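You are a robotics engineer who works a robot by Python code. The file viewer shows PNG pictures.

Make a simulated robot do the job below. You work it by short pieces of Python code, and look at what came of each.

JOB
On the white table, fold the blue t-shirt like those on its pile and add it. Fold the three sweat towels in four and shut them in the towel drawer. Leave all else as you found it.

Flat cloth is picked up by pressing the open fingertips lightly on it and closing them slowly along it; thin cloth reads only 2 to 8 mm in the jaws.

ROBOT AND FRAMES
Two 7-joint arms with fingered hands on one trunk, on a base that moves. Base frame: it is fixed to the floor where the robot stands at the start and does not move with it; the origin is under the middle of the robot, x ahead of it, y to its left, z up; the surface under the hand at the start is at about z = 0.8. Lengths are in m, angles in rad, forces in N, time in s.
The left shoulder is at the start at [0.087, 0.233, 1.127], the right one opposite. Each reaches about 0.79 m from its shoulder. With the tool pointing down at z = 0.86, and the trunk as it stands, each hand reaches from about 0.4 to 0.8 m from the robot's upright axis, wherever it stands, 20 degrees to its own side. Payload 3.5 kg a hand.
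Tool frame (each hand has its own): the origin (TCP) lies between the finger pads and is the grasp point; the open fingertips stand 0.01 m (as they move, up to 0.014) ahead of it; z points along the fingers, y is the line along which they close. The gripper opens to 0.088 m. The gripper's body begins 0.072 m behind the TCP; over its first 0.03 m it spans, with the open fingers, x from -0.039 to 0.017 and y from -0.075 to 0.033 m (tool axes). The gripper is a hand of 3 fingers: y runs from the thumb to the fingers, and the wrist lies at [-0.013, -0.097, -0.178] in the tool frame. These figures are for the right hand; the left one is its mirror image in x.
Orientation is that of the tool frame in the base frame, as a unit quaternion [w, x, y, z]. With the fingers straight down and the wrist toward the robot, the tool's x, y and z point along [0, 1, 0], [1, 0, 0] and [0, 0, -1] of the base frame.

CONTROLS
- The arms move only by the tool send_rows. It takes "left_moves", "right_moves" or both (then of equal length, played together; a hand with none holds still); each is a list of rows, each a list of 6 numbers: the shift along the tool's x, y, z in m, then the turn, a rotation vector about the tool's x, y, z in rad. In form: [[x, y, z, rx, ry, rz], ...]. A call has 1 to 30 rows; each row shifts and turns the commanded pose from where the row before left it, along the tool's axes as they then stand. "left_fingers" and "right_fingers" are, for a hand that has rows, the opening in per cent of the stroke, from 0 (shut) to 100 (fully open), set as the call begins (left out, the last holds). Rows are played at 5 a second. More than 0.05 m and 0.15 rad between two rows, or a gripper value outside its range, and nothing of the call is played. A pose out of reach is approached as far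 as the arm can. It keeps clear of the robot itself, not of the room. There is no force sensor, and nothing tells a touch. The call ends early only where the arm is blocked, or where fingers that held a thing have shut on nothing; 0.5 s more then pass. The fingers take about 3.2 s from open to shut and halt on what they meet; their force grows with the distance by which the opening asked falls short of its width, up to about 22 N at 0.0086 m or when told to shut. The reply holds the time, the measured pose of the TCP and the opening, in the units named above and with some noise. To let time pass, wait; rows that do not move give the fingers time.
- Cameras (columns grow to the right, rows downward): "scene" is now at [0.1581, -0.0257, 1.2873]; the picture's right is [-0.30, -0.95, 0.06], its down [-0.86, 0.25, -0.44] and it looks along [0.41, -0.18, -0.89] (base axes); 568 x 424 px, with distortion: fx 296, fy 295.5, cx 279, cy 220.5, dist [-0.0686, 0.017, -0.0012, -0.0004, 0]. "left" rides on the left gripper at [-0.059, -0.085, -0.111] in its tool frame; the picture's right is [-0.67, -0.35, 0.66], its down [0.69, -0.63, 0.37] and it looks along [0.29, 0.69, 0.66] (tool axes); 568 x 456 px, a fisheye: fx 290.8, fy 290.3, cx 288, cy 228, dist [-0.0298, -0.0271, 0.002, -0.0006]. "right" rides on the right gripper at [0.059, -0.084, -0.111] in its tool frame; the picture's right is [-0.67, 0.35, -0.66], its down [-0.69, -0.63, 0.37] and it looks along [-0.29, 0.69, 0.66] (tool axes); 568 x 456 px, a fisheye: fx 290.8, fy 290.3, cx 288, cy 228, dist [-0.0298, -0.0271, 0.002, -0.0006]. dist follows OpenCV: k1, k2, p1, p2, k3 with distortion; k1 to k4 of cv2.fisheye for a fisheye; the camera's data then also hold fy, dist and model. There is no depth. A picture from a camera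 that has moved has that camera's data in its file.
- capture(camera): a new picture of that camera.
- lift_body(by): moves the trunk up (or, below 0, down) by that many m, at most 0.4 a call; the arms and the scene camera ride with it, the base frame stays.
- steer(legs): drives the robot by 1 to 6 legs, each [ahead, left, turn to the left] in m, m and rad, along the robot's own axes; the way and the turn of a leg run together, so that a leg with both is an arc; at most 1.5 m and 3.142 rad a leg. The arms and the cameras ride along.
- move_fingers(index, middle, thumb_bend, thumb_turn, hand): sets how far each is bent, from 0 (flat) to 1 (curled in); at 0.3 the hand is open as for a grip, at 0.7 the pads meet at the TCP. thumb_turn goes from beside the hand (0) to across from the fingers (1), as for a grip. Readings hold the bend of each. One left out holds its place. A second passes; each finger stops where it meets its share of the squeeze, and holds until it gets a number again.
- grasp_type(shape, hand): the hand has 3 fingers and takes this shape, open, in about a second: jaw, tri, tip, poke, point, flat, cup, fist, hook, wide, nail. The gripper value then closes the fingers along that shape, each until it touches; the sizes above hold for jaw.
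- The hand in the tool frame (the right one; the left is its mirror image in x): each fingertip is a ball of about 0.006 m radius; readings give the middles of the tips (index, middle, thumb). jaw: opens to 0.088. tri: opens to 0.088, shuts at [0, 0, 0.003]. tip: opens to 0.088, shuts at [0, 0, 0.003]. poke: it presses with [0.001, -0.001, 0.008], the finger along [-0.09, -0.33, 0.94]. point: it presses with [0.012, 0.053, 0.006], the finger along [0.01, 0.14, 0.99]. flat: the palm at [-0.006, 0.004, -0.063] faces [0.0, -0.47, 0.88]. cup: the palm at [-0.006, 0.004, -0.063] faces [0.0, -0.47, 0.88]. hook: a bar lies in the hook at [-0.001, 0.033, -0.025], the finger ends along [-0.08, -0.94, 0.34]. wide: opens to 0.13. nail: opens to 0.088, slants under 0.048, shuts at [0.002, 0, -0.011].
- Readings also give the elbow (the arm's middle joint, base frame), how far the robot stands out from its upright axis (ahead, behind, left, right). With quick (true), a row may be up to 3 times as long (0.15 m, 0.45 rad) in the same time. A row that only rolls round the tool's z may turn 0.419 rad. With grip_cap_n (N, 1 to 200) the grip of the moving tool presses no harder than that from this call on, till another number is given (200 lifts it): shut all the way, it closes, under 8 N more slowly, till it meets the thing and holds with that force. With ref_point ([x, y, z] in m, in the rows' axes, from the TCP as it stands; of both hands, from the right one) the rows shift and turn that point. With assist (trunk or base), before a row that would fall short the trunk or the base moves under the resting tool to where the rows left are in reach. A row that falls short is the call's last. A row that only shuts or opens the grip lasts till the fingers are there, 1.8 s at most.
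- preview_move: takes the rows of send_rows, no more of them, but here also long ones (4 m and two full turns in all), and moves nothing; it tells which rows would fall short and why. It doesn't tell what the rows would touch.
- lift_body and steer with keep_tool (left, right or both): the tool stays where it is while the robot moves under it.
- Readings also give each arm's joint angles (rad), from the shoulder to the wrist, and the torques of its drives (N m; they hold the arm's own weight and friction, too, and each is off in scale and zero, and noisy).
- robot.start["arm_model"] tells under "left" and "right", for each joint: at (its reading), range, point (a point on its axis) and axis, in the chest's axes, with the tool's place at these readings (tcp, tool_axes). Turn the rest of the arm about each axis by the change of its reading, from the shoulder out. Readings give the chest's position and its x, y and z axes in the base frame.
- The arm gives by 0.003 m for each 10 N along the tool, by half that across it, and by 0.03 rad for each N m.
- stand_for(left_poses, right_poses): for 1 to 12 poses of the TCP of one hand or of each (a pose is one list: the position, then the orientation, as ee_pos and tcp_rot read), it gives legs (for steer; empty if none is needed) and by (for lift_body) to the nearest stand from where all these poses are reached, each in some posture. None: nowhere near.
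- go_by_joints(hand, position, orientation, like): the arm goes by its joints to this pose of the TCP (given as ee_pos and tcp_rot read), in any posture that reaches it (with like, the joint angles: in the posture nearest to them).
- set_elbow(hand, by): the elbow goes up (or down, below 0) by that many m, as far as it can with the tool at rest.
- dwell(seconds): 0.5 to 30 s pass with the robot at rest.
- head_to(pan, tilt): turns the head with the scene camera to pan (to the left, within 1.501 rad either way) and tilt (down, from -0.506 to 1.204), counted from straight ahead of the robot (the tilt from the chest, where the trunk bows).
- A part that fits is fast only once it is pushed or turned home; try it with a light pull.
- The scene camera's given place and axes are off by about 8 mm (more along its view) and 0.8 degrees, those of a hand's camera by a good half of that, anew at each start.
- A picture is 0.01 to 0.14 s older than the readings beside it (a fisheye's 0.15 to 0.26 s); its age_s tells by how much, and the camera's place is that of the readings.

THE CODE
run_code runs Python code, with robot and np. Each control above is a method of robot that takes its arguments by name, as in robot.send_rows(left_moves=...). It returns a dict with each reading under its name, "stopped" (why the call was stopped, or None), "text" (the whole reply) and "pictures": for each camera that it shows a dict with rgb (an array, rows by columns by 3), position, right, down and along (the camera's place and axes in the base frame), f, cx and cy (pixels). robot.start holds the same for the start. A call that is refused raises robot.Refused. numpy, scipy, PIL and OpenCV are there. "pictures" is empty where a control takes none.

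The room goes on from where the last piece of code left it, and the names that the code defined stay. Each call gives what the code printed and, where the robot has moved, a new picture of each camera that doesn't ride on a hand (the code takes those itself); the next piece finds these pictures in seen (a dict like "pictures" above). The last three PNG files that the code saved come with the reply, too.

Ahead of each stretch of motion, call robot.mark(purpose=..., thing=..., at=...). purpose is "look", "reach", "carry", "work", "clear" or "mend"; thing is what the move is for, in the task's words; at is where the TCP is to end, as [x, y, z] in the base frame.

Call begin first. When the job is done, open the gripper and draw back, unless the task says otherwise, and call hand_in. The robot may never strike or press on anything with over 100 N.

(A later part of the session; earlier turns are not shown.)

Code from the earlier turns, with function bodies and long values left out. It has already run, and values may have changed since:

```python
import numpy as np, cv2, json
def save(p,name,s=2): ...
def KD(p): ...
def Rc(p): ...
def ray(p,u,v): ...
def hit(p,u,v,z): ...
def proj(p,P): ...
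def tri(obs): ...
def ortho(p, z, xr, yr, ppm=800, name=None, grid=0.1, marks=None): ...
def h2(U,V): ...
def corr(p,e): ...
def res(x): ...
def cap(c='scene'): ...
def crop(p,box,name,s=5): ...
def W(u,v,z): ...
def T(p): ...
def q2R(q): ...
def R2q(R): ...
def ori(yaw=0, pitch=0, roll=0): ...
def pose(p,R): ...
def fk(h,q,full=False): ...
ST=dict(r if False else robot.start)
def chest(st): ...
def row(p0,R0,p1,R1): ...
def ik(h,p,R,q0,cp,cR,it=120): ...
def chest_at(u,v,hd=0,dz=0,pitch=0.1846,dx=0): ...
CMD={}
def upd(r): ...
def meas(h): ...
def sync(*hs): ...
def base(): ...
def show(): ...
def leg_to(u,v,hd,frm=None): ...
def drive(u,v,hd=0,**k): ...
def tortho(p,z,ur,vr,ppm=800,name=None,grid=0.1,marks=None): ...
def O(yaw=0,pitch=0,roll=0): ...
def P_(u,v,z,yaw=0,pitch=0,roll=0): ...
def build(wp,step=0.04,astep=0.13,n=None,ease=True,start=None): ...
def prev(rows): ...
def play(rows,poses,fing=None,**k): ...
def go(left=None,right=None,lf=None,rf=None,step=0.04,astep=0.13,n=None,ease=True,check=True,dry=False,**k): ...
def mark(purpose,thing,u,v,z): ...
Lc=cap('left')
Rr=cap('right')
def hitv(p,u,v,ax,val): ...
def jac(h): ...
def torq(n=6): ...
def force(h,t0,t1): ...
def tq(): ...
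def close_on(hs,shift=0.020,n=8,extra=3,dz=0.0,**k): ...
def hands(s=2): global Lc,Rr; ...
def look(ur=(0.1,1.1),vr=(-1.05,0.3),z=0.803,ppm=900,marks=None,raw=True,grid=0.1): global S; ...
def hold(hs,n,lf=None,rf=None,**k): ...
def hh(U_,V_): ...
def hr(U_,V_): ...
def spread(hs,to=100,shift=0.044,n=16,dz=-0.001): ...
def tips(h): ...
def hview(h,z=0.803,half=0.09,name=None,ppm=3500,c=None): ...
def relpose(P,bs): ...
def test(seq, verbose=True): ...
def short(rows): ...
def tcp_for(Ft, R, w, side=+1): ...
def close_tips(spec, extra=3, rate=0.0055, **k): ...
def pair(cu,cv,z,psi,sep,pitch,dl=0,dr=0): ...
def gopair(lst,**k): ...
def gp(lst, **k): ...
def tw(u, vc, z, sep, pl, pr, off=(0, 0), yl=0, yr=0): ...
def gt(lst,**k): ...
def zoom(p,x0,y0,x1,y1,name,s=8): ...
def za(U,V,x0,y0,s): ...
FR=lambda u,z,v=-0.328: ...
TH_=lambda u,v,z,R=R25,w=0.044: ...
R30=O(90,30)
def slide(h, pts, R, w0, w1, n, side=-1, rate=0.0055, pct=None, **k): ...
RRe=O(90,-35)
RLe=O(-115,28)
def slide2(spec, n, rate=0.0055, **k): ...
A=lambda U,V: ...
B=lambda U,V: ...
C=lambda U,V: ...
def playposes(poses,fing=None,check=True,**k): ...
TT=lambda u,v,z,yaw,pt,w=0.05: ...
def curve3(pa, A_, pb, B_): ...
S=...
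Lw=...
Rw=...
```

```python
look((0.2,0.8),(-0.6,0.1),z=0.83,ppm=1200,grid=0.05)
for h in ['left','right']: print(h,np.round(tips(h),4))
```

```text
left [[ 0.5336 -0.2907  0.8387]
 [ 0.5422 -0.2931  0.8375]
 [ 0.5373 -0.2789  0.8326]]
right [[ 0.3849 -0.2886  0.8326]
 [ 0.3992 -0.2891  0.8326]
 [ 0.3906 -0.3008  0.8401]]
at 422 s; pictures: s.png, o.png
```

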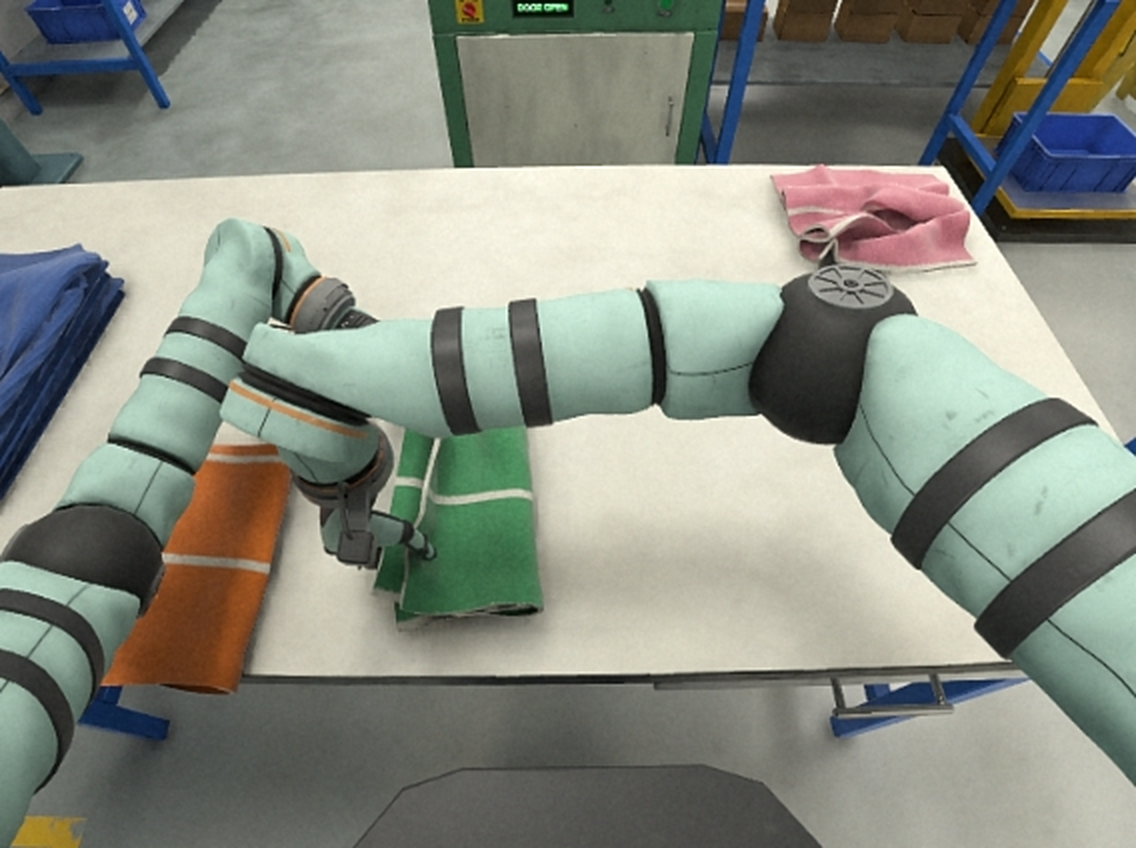

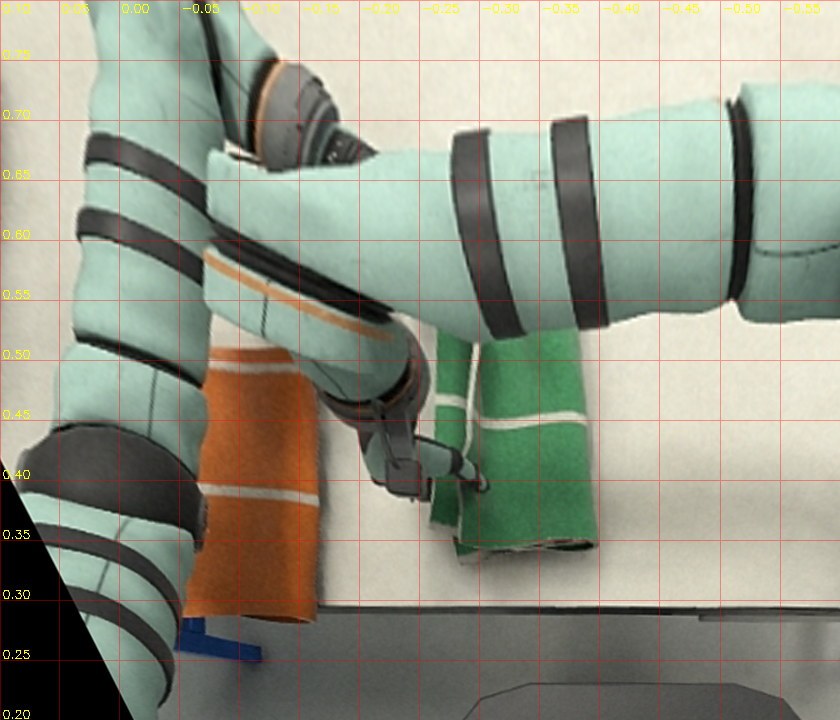

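```python
def seqposes(pts_list,R,w0,w1,side,rate=0.0055):
    # one tip position per row
    return [tcp_for(p,R,(max(w1,w0-rate*(i+1)) if w1<w0 else min(w1,w0+rate*(i+1))),side) for i,p in enumerate(pts_list)]
def lin(a,b,n): 
    a=np.array(a,float);b=np.array(b,float); return [a+(b-a)*(i+1)/n for i in range(n)]
pl=lin((0.5385,-0.281,0.8326),(0.5385,-0.284,0.831),6)+lin((0.5385,-0.284,0.831),(0.548,-0.243,0.831),6)
pr=lin((0.392,-0.2888,0.8326),(0.392,-0.292,0.829),6)+lin((0.392,-0.292,0.829),(0.392,-0.247,0.828),6)
PL=seqposes(pl,RLe,0.002,0.040,-1); PR=seqposes(pr,RRe,0.006,0.040,+1)
rows={h:[row(*a,*b) for a,b in zip([CMD[h]]+pp[:-1],pp)] for h,pp in (('left',PL),('right',PR))}
print(prev(rows)); print(np.round([T(p[0]) for p in PL],3)); print(np.round([T(p[0]) for p in PR],3))
```

```text
(True, 'every row is in reach')
[[ 0.535 -0.288  0.84 ]
 [ 0.534 -0.291  0.841]
 [ 0.533 -0.293  0.842]
 [ 0.532 -0.296  0.843]
 [ 0.531 -0.299  0.844]
 [ 0.53  -0.302  0.845]
 [ 0.531 -0.297  0.846]
 [ 0.533 -0.29   0.846]
 [ 0.534 -0.283  0.846]
 [ 0.536 -0.276  0.846]
 [ 0.537 -0.269  0.846]
 [ 0.539 -0.263  0.846]]
[[ 0.392 -0.297  0.841]
 [ 0.392 -0.3    0.842]
 [ 0.392 -0.303  0.843]
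 [ 0.392 -0.306  0.844]
 [ 0.392 -0.308  0.845]
 [ 0.392 -0.311  0.846]
 [ 0.392 -0.304  0.846]
 [ 0.392 -0.297  0.846]
 [ 0.392 -0.289  0.846]
 [ 0.392 -0.282  0.846]
 [ 0.392 -0.274  0.846]
 [ 0.392 -0.267  0.845]]
at 422 s; pictures: scene
```

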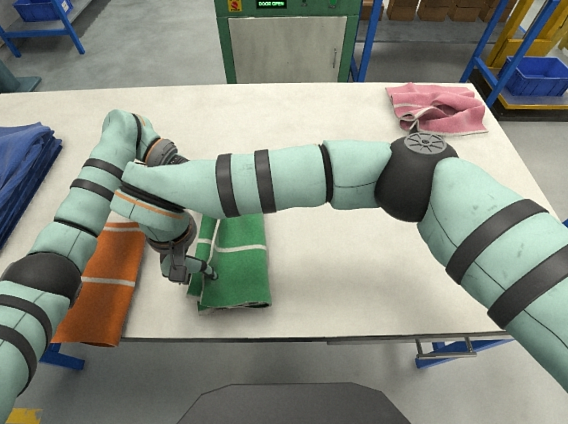

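```python
mark('clear','green towel',0.392,-0.267,0.845)
r=playposes({'left':PL,'right':PR},{'left':45,'right':45})
show(); hands()
look((0.2,0.8),(-0.6,0.1),z=0.82,ppm=1200,grid=0.05,raw=False)
```

```text
t 425.9 base [ 0.033 -0.423] 0.005 chest [ 0.061 -0.424  1.116] pitch 0.183
  left [ 0.5382 -0.2623  0.8457] cmd [ 0.5389 -0.2625  0.8459] w 0.0389 z [-0.2  -0.43 -0.88] y [-0.37 -0.8   0.47] elb [ 0.33 -0.08  0.94] q [ 0.91  0.55 -0.24  1.09  2.68 -2.34 -0.66]
  right [ 0.3916 -0.2668  0.8449] cmd [ 0.392  -0.2666  0.8454] w 0.038 z [ 0.   -0.58 -0.82] y [-0.    0.82 -0.58] elb [ 0.39 -0.53  1.08] q [ 1.68 -0.03 -1.35  1.27 -2.26  1.75  2.66]
at 426 s; pictures: scene, h.png, o.png
```

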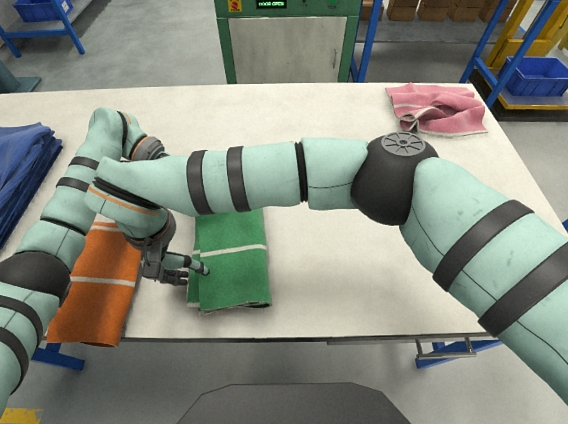

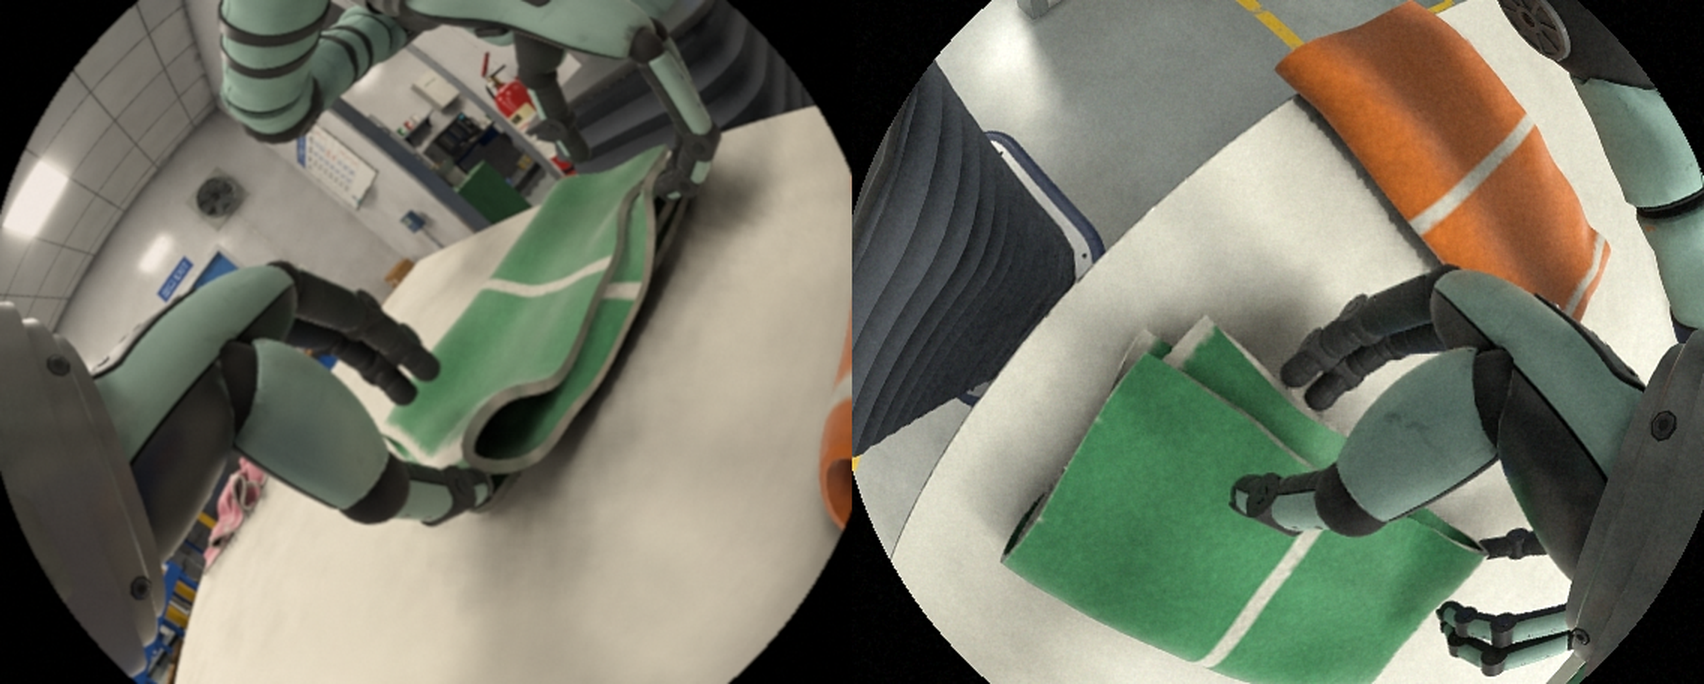

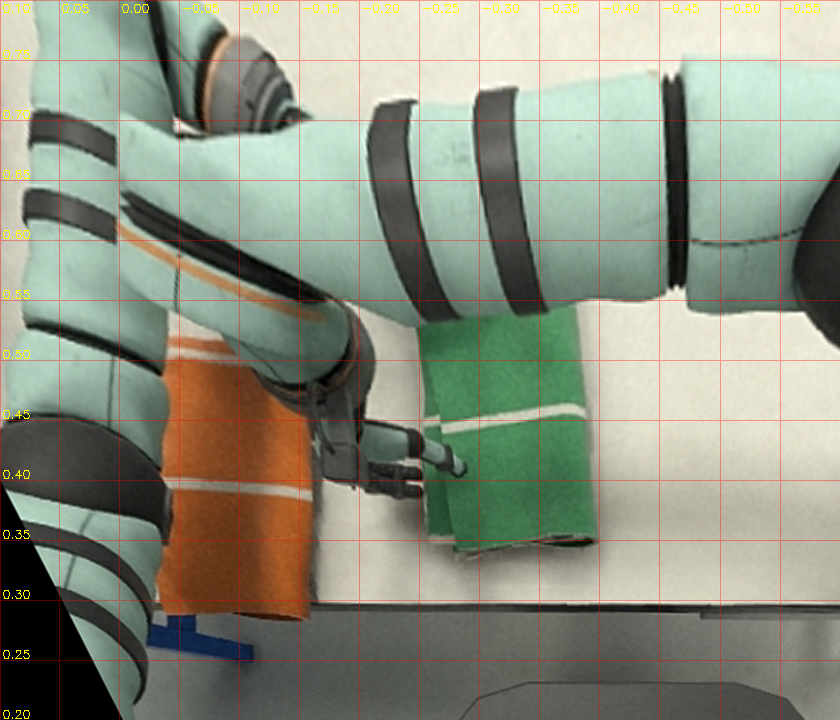

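```python
print({k:np.round(robot.start[k],2) for k in robot.start if 'joint' in k and 'torque' not in k})
bu,bv=0.033,-0.423
Lw=[(W(0.543,-0.244,0.851),RLe),(W(0.54,-0.238,0.91),O(-100,22)),(W(0.52,-0.25,0.97),O(-50,10)),(W(bu+0.46,bv+0.15,0.99),O(0,0))]
Rw=[(W(0.392,-0.264,0.862),RRe),(W(0.40,-0.31,0.92),O(85,-22)),(W(0.44,-0.43,0.97),O(45,0)),(W(bu+0.46,bv-0.12,0.98),O(0,0))]
go(left=Lw,right=Rw,dry=True)
crop(S,(370,70,500,150),'c.png',8)
```

```text
{'left_joint angles': array([ 1.76,  0.72, -0.89,  1.71,  1.9 , -2.24,  2.03]), 'right_joint angles': array([ 0.28,  1.32, -0.14,  2.52,  1.33, -1.68,  1.55])}
19 right hand would fall short: row 10, 11, 12, 13, 14, 15, 16, 17, 18, 19 (row 10: joint 5, 7 at its end (1 is at the shoulder); short by 0.011 m and 0.087 rad; another posture of the arm reaches the last pose; with assist the robot looks for a place from which the rows are in reach)
at 426 s; pictures: scene, c.png
```

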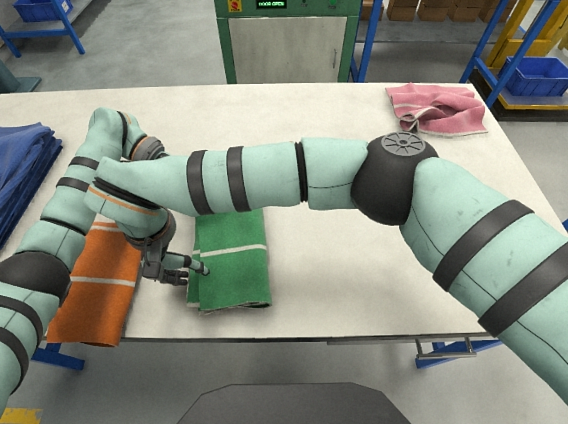

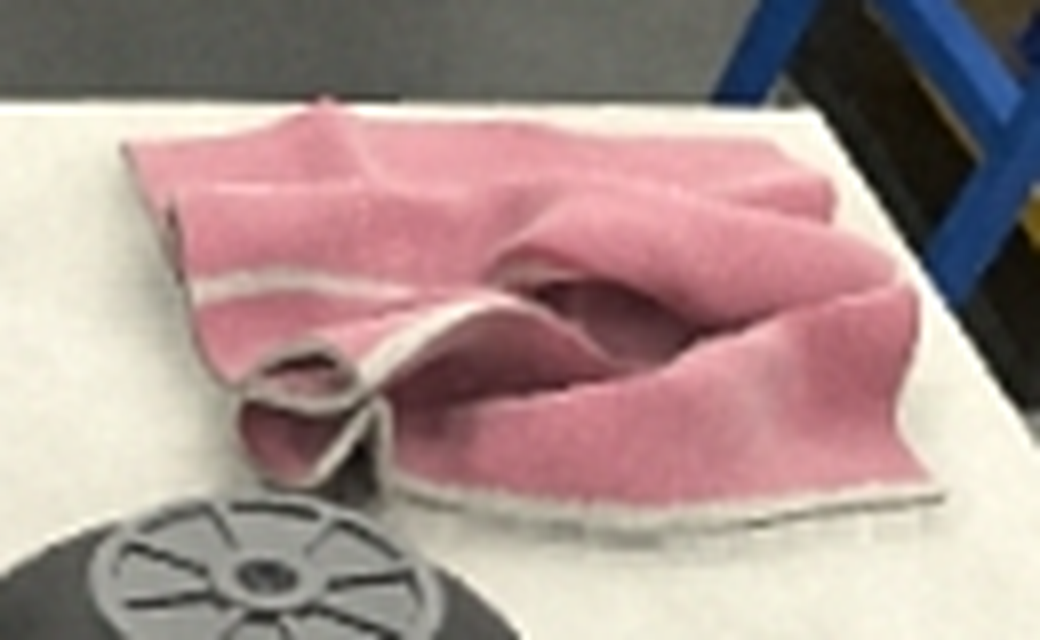

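```python
Rw=[(W(0.392,-0.264,0.862),RRe),(W(0.40,-0.30,0.92),O(88,-28)),(W(0.44,-0.42,0.98),O(88,-20)),(W(0.48,-0.56,1.03),O(85,-10))]
if go(left=Lw,right=Rw,dry=True):
    mark('clear','green towel',0.48,-0.56,1.03)
    go(left=Lw,right=Rw,lf=62,rf=62)
show()
look((0.2,1.05),(-1.05,0.1),z=0.82,ppm=900,grid=0.05)
```

```text
19 every row is in reach
t 430.3 base [ 0.033 -0.423] 0.005 chest [ 0.061 -0.425  1.115] pitch 0.183
  left [ 0.4925 -0.273   0.9896] cmd [ 0.493 -0.273  0.99 ] w 0.0546 z [ 0. -0. -1.] y [1. 0. 0.] elb [0.34 0.01 1.07] q [ 1.22  1.02 -0.69  2.32  1.78 -2.25  2.12]
  right [ 0.4809 -0.5598  1.0309] cmd [ 0.48 -0.56  1.03] w 0.0546 z [-0.02 -0.18 -0.98] y [ 0.08  0.98 -0.18] elb [ 0.35 -0.86  1.13] q [ 1.43  1.1  -0.78  1.93 -1.84  1.76  2.28]
at 430 s; pictures: scene, s.png, o.png
```

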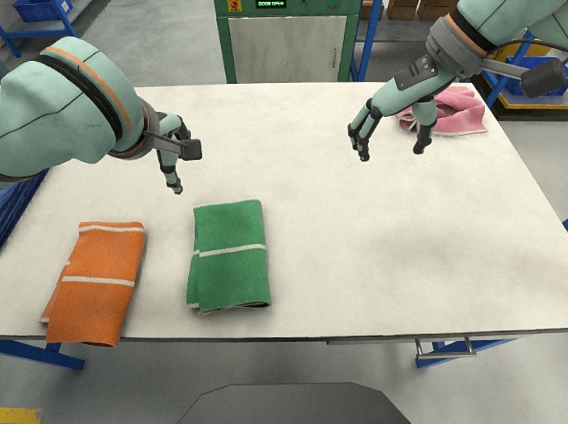

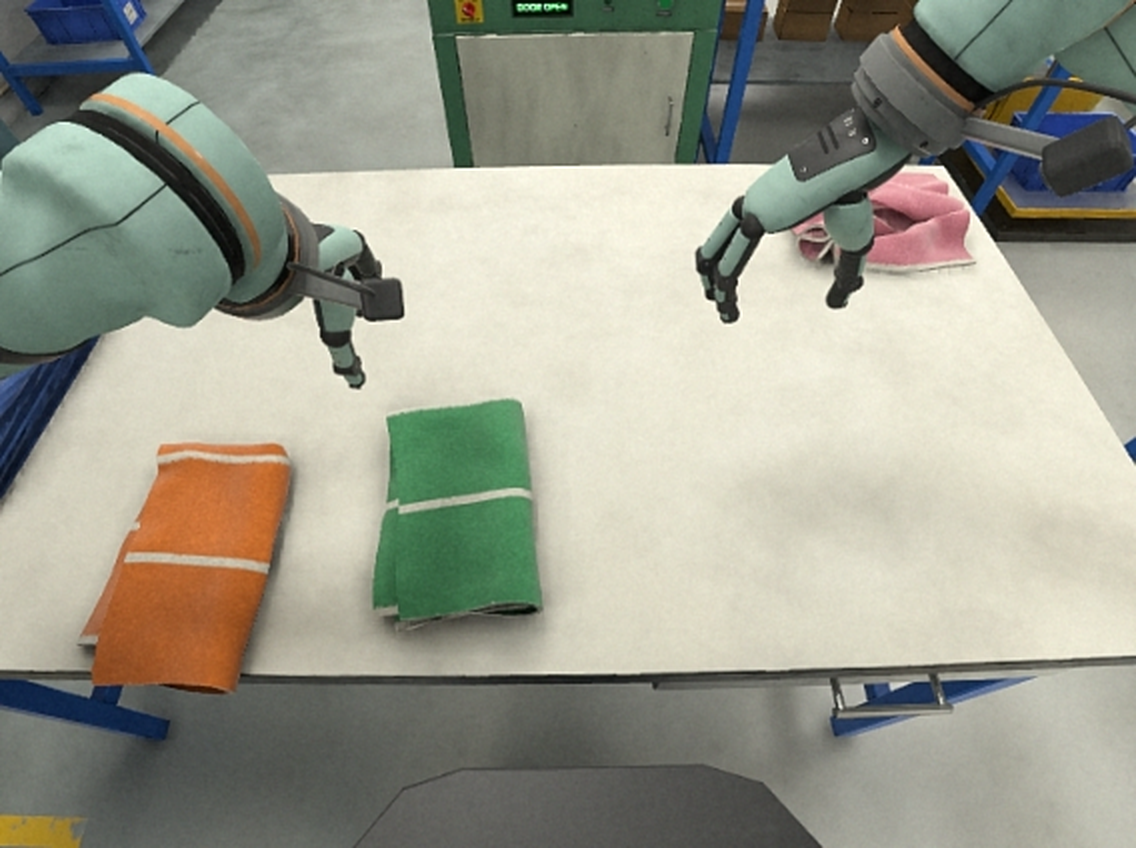

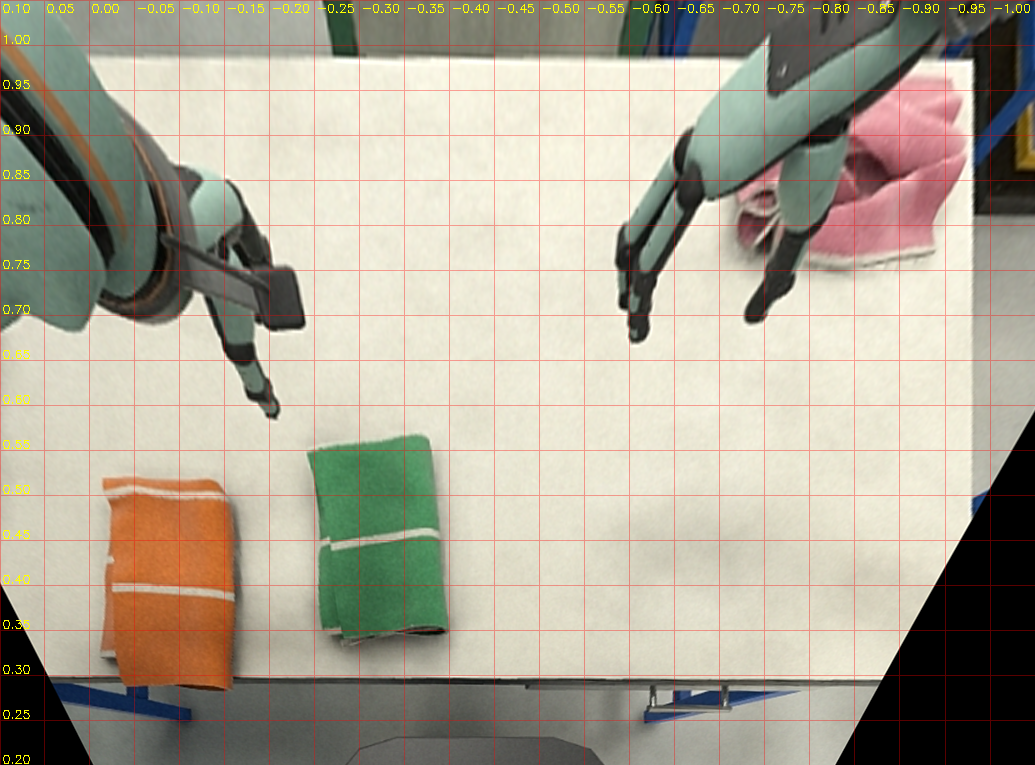

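```python
am=robot.start['arm_model']['right']
for k,v in am.items(): print(k, v if not isinstance(v,list) else [ (np.round(x,3).tolist() if not isinstance(x,dict) else {a:np.round(b,3).tolist() for a,b in x.items()}) for x in v])
for tgt in [(0.493,-0.543,0.98,0,0,0),(0.493,-0.543,0.98,30,0,0),(0.493,-0.543,0.98,60,0,0),(0.55,-0.543,0.98,0,20,0)]:
    print(tgt); go(right=[P_(*tgt)],dry=True)
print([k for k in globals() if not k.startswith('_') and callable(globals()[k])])
```

```text
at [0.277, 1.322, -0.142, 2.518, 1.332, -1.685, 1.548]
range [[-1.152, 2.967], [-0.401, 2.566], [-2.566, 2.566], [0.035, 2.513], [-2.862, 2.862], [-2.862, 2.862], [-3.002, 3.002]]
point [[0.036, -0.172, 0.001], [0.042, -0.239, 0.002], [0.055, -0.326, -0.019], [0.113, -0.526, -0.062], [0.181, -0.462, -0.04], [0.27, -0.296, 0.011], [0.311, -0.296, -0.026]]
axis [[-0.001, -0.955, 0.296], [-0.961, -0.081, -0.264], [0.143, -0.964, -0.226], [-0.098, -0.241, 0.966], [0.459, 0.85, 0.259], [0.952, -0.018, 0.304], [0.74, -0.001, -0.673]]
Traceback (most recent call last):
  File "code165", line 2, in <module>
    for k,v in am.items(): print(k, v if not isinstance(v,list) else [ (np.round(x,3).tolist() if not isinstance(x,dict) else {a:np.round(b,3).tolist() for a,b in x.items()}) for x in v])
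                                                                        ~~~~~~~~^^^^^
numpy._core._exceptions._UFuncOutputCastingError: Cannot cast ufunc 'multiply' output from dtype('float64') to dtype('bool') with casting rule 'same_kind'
at 430 s; pictures: none, as the robot has not moved
```

```python
print({k:v for k,v in am.items() if k not in('at','range','point','axis')})
for tgt in [(0.493,-0.543,0.98,0,0,0),(0.493,-0.543,0.98,30,0,0),(0.493,-0.543,0.98,60,0,0),(0.55,-0.543,0.98,0,20,0)]:
    print(tgt); go(right=[P_(*tgt)],dry=True)
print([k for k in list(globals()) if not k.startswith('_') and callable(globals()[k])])
```

```text
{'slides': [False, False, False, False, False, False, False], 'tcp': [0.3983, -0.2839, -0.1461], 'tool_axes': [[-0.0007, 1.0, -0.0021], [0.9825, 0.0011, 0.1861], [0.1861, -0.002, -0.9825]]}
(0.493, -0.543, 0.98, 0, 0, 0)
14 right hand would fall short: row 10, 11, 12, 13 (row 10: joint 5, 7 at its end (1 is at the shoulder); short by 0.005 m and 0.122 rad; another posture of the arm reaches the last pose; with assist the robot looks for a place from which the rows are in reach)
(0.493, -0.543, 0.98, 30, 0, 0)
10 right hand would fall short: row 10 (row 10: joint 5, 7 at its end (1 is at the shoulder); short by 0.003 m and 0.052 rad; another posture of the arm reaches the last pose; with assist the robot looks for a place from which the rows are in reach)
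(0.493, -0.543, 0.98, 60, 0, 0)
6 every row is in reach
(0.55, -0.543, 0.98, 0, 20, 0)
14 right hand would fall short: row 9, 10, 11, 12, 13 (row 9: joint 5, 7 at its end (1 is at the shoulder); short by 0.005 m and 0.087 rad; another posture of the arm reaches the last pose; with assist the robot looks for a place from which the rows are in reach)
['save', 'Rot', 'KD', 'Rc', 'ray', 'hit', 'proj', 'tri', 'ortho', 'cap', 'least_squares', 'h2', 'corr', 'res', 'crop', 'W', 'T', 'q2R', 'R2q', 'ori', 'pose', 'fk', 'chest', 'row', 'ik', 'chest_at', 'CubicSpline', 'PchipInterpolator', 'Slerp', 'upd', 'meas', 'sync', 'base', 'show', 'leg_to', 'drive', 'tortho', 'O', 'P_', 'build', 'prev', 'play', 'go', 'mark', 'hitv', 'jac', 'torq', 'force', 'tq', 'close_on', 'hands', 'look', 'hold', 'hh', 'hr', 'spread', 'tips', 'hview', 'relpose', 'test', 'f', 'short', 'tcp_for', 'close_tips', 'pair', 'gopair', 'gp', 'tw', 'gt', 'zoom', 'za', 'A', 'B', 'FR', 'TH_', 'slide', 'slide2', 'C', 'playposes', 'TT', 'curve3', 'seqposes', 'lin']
at 430 s; pictures: scene
```

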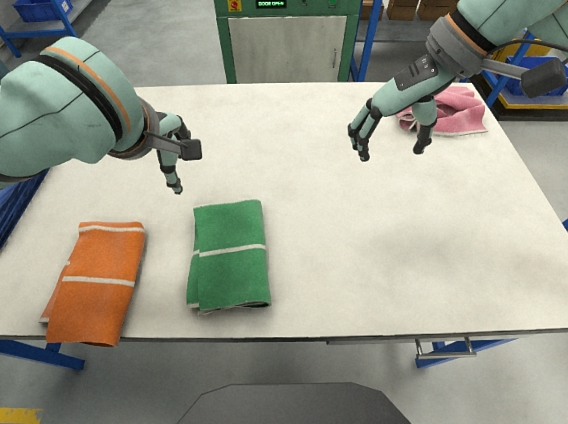

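```python
cp,cR=chest(ST)
q0=np.array(ST['right_joint angles']); ql=np.array(ST['left_joint angles'])
tg=P_(0.493,-0.56,1.03,0,0)
q1,e,el=ik('right',tg[0],tg[1],ql,cp,cR); print(np.round(q1,2),e,T(el))
for s in np.linspace(0,1,11):
    q=q0+(q1-q0)*s; p,R=fk('right',q); print(round(s,1),np.round(T(cp+cR@p),3),np.round(T(cR@R[:,2]),2))
```

```text
[ 1.38  1.01 -0.73  2.26  1.92 -2.3   2.19] 0.00012543125843298466 [ 0.3613 -0.8403  1.1086]
0.0 [ 0.478 -0.558  1.034] [-0.01 -0.18 -0.98]
0.1 [ 0.457 -0.489  1.067] [ 0.    0.19 -0.98]
0.2 [ 0.437 -0.434  1.126] [-0.04  0.54 -0.84]
0.3 [ 0.437 -0.404  1.194] [-0.06  0.8  -0.59]
0.4 [ 0.463 -0.398  1.249] [ 0.01  0.94 -0.34]
0.5 [ 0.508 -0.408  1.27 ] [ 0.17  0.96 -0.21]
0.6 [ 0.552 -0.427  1.248] [ 0.33  0.91 -0.25]
0.7 [ 0.575 -0.45   1.192] [ 0.41  0.79 -0.45]
0.8 [ 0.567 -0.479  1.123] [ 0.35  0.6  -0.72]
0.9 [ 0.534 -0.517  1.064] [ 0.18  0.33 -0.93]
1.0 [ 0.493 -0.56   1.03 ] [ 0.  0. -1.]
at 430 s; pictures: none, as the robot has not moved
```

```python
tg=P_(0.50,-0.58,1.02,0,0)
mark('reach','pink towel',0.50,-0.58,1.02)
r=upd(robot.go_by_joints(hand='right',position=tg[0].tolist(),orientation=list(map(float,R2q(tg[1]))),like=q1.tolist())); sync(); print(r['stopped']); show()
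if not r['stopped']:
    mark('reach','pink towel',0.51,-0.65,0.99)
    r=drive(0.045,-0.80,0); print(r['stopped']); show()
    look((0.6,1.05),(-1.05,-0.6),z=0.81,ppm=2000,grid=0.05)
```

```text
None
t 434.7 base [ 0.033 -0.423] 0.005 chest [ 0.061 -0.426  1.115] pitch 0.184
  left [ 0.4927 -0.2733  0.9897] cmd [ 0.4927 -0.2733  0.9897] w 0.0546 z [ 0. -0. -1.] y [1. 0. 0.] elb [0.34 0.01 1.07] q [ 1.22  1.02 -0.69  2.32  1.78 -2.25  2.12]
  right [ 0.5001 -0.5803  1.0203] cmd [ 0.5001 -0.5803  1.0203] w 0.0548 z [ 0.  0. -1.] y [ 1. -0.  0.] elb [ 0.35 -0.86  1.1 ] q [ 1.32  1.06 -0.7   2.27  1.87 -2.23  2.1 ]
None
t 437.6 base [ 0.046 -0.809] -0.007 chest [ 0.071 -0.81   1.115] pitch 0.184
  left [ 0.5036 -0.6605  0.99  ] cmd [ 0.5036 -0.6605  0.99  ] w 0.0546 z [ 0. -0. -1.] y [ 1.   -0.01  0.  ] elb [ 0.36 -0.38  1.07] q [ 1.22  1.02 -0.69  2.32  1.78 -2.25  2.12]
  right [ 0.5091 -0.9672  1.0199] cmd [ 0.5091 -0.9672  1.0199] w 0.0548 z [ 0.  0. -1.] y [ 1.   -0.01  0.  ] elb [ 0.35 -1.24  1.1 ] q [ 1.33  1.06 -0.7   2.27  1.87 -2.24  2.1 ]
at 438 s; pictures: scene, s.png, o.png
```

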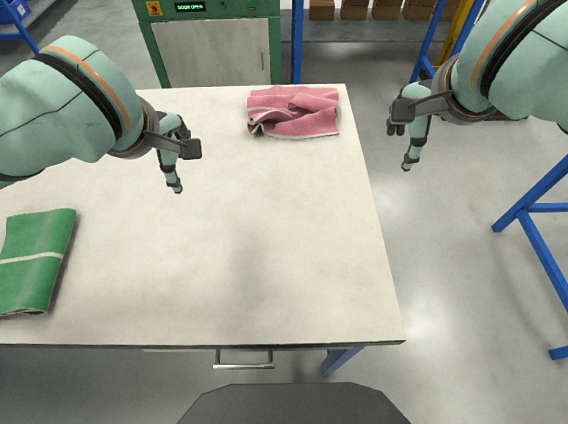

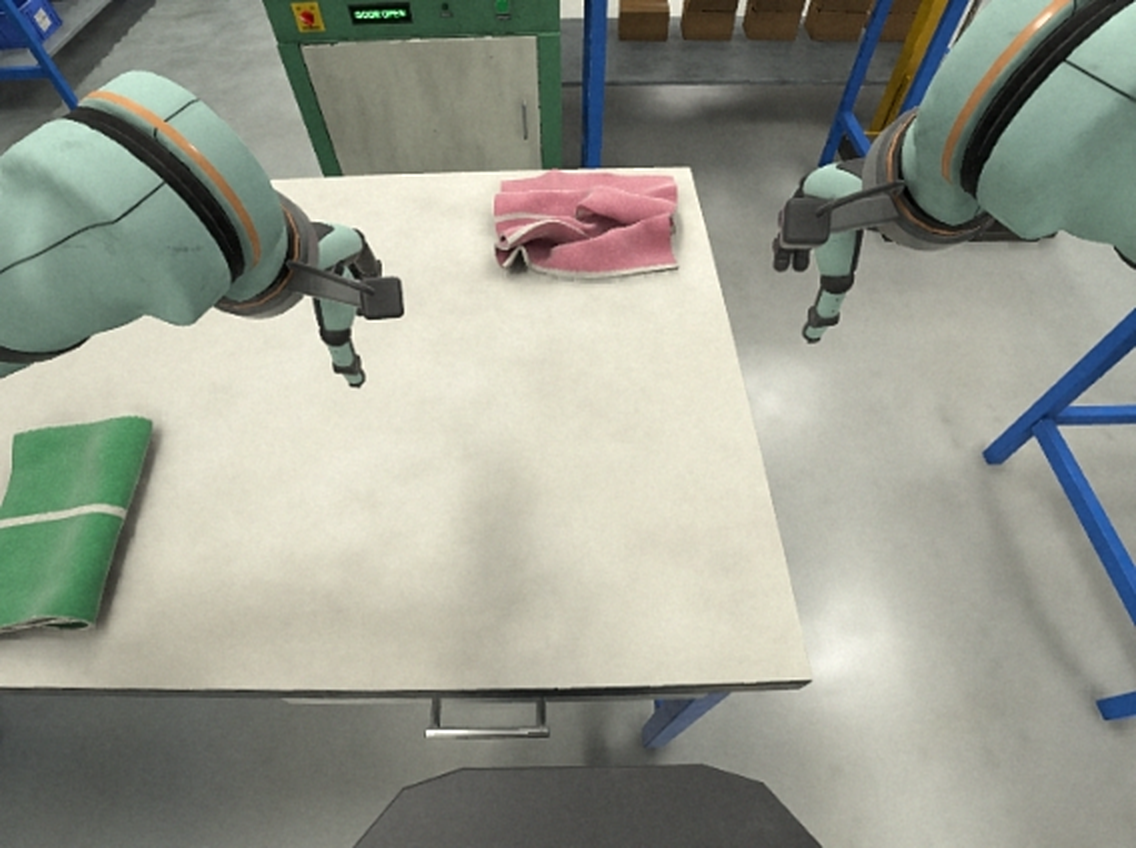

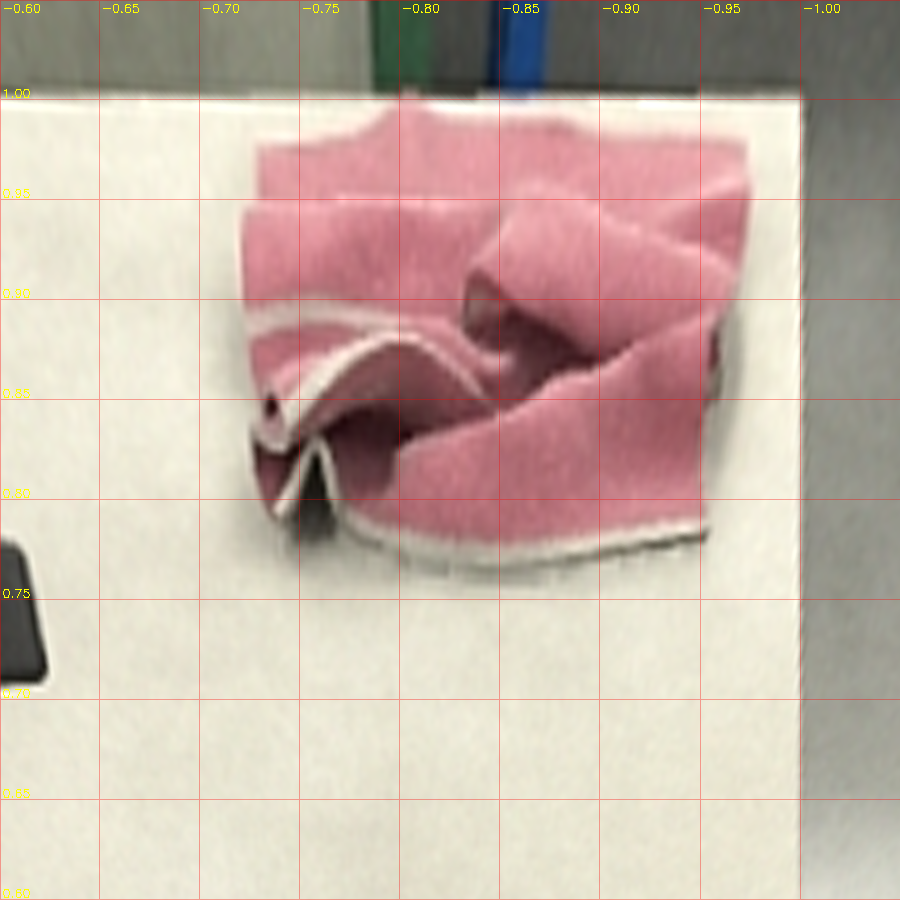

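```python
S_pink=S
mark('reach','pink towel',0.735,-0.755,0.855)
go(left=[P_(0.64,-0.725,0.93,0,18),P_(0.735,-0.755,0.855,0,33)],lf=45)
show(); hands(); L1=Lc; R1=Rr
save(Lc,'l.png')
S=cap(); crop(S,(235,80,350,150),'c.png',9)
```

```text
t 440.5 base [ 0.046 -0.809] -0.007 chest [ 0.072 -0.81   1.115] pitch 0.184
  left [ 0.735  -0.7531  0.855 ] cmd [ 0.735 -0.755  0.855] w 0.0385 z [ 0.55  0.   -0.84] y [0.84 0.   0.55] elb [ 0.39 -0.51  0.98] q [ 1.15  0.5  -1.04  1.41  0.23 -1.26  1.75]
  right [ 0.5091 -0.9666  1.0199] cmd [ 0.5091 -0.9672  1.0199] w 0.0548 z [ 0.  0. -1.] y [ 1.   -0.01  0.  ] elb [ 0.36 -1.24  1.1 ] q [ 1.33  1.06 -0.7   2.27  1.87 -2.24  2.1 ]
at 441 s; pictures: scene, h.png, l.png, c.png
```

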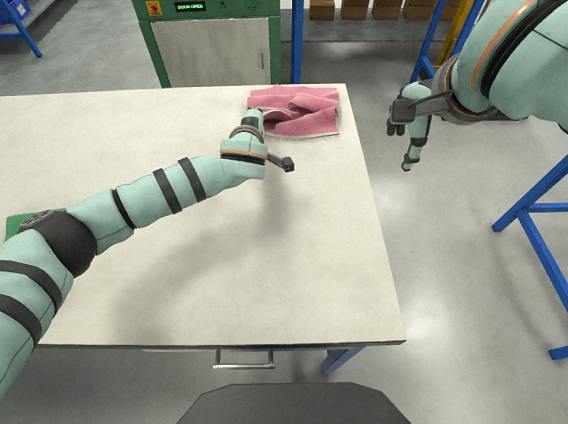

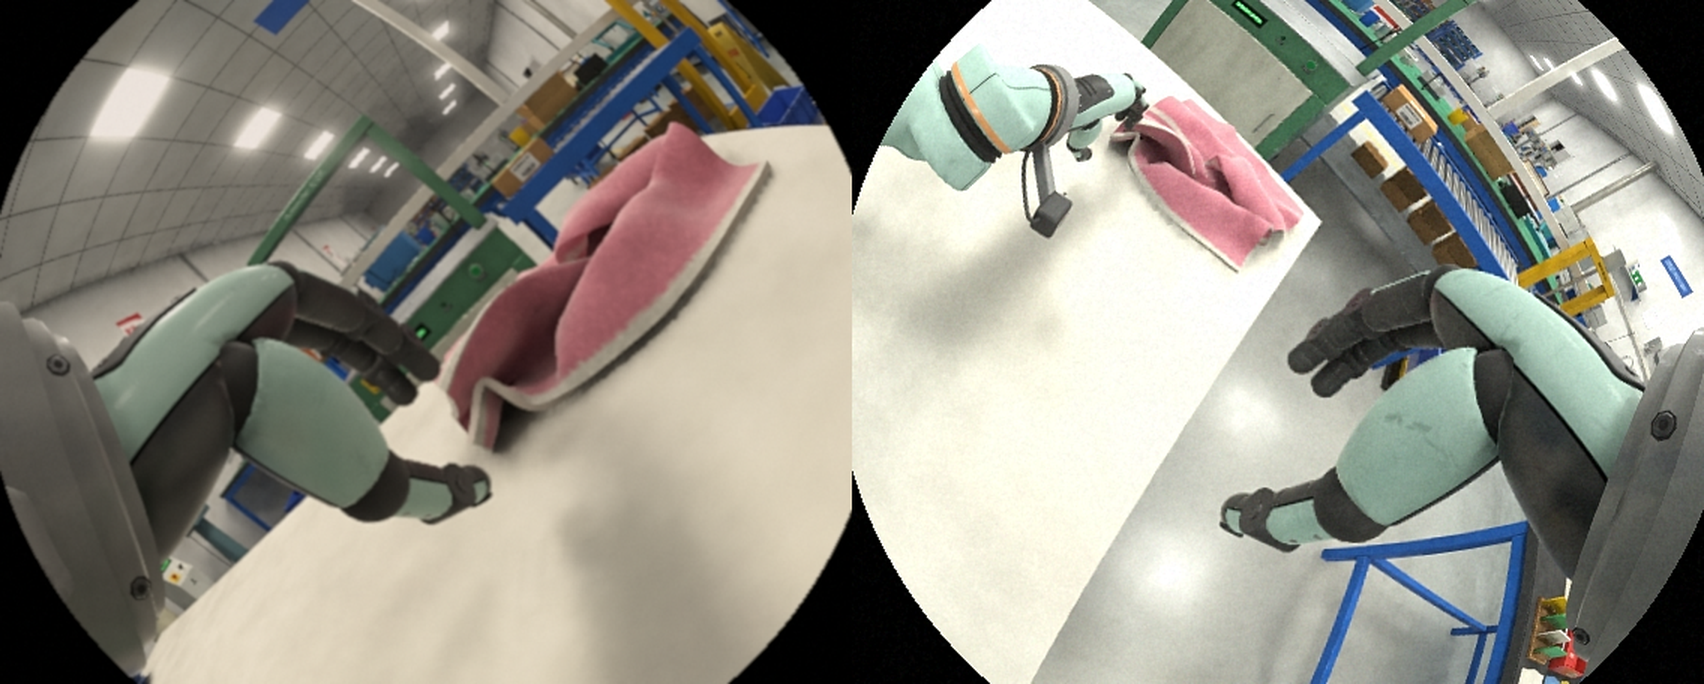

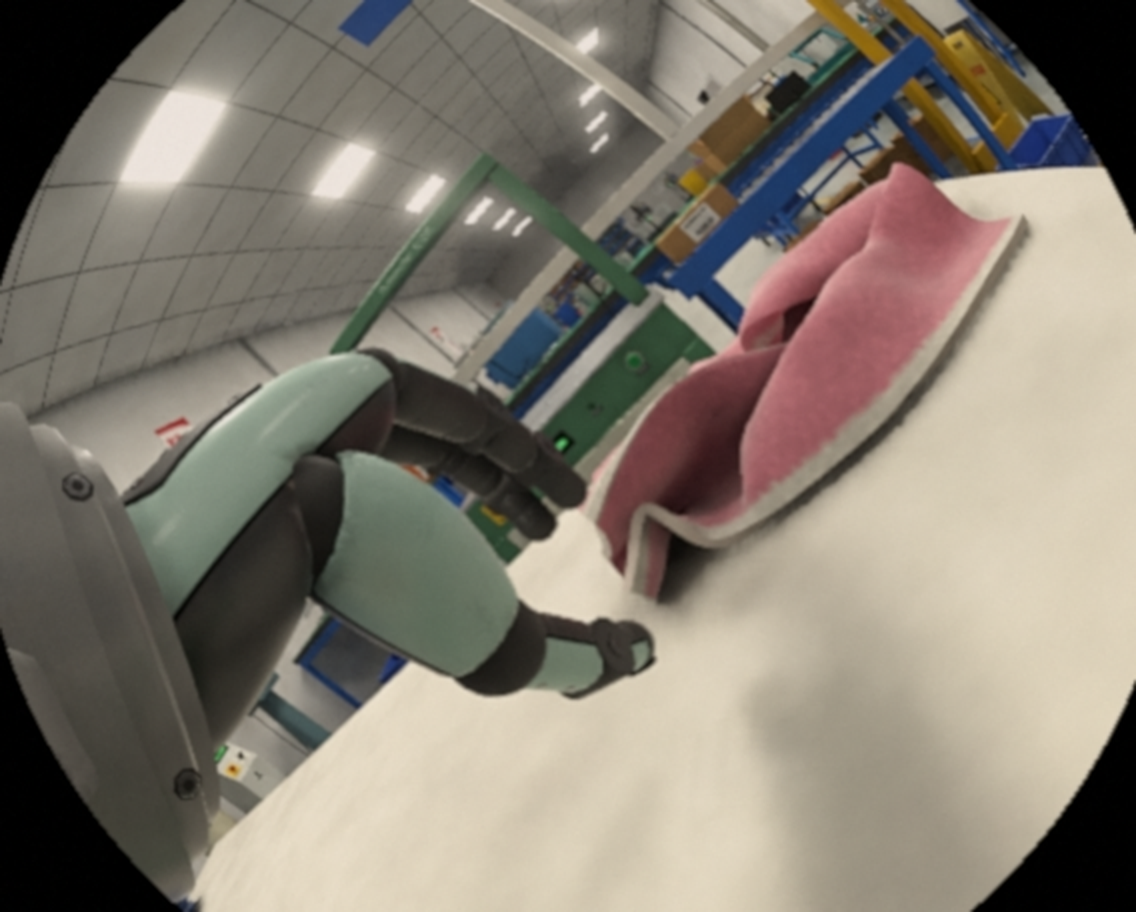

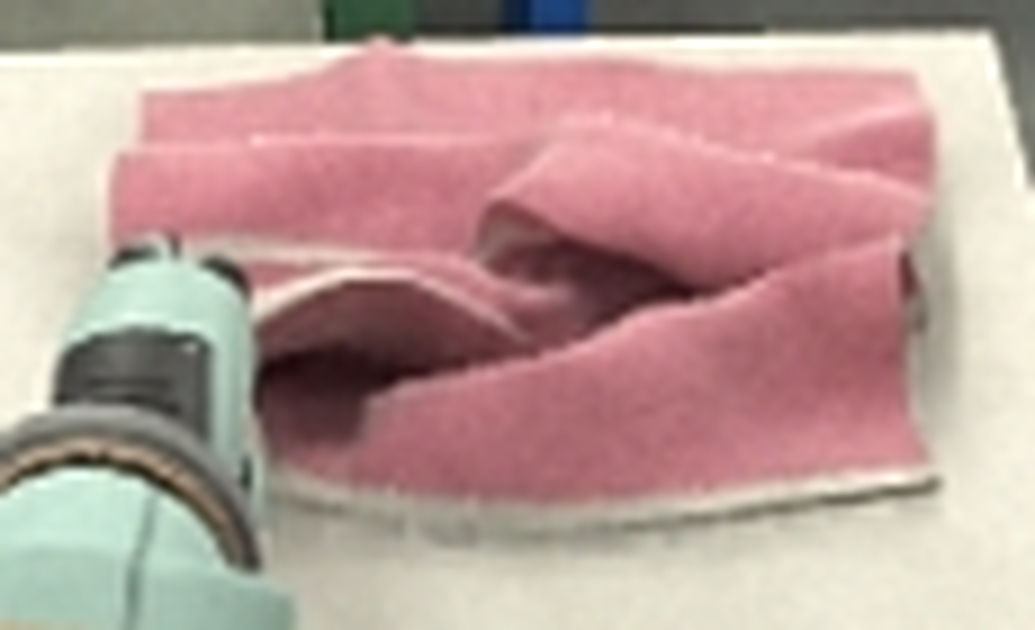

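```python
crop(L1,(285,180,405,310),'a.png',7)
crop(S_pink,(240,100,290,145),'b.png',18)
crop(R1,(160,60,225,125),'c.png',13)
```

```text
at 441 s; pictures: a.png, b.png, c.png
```

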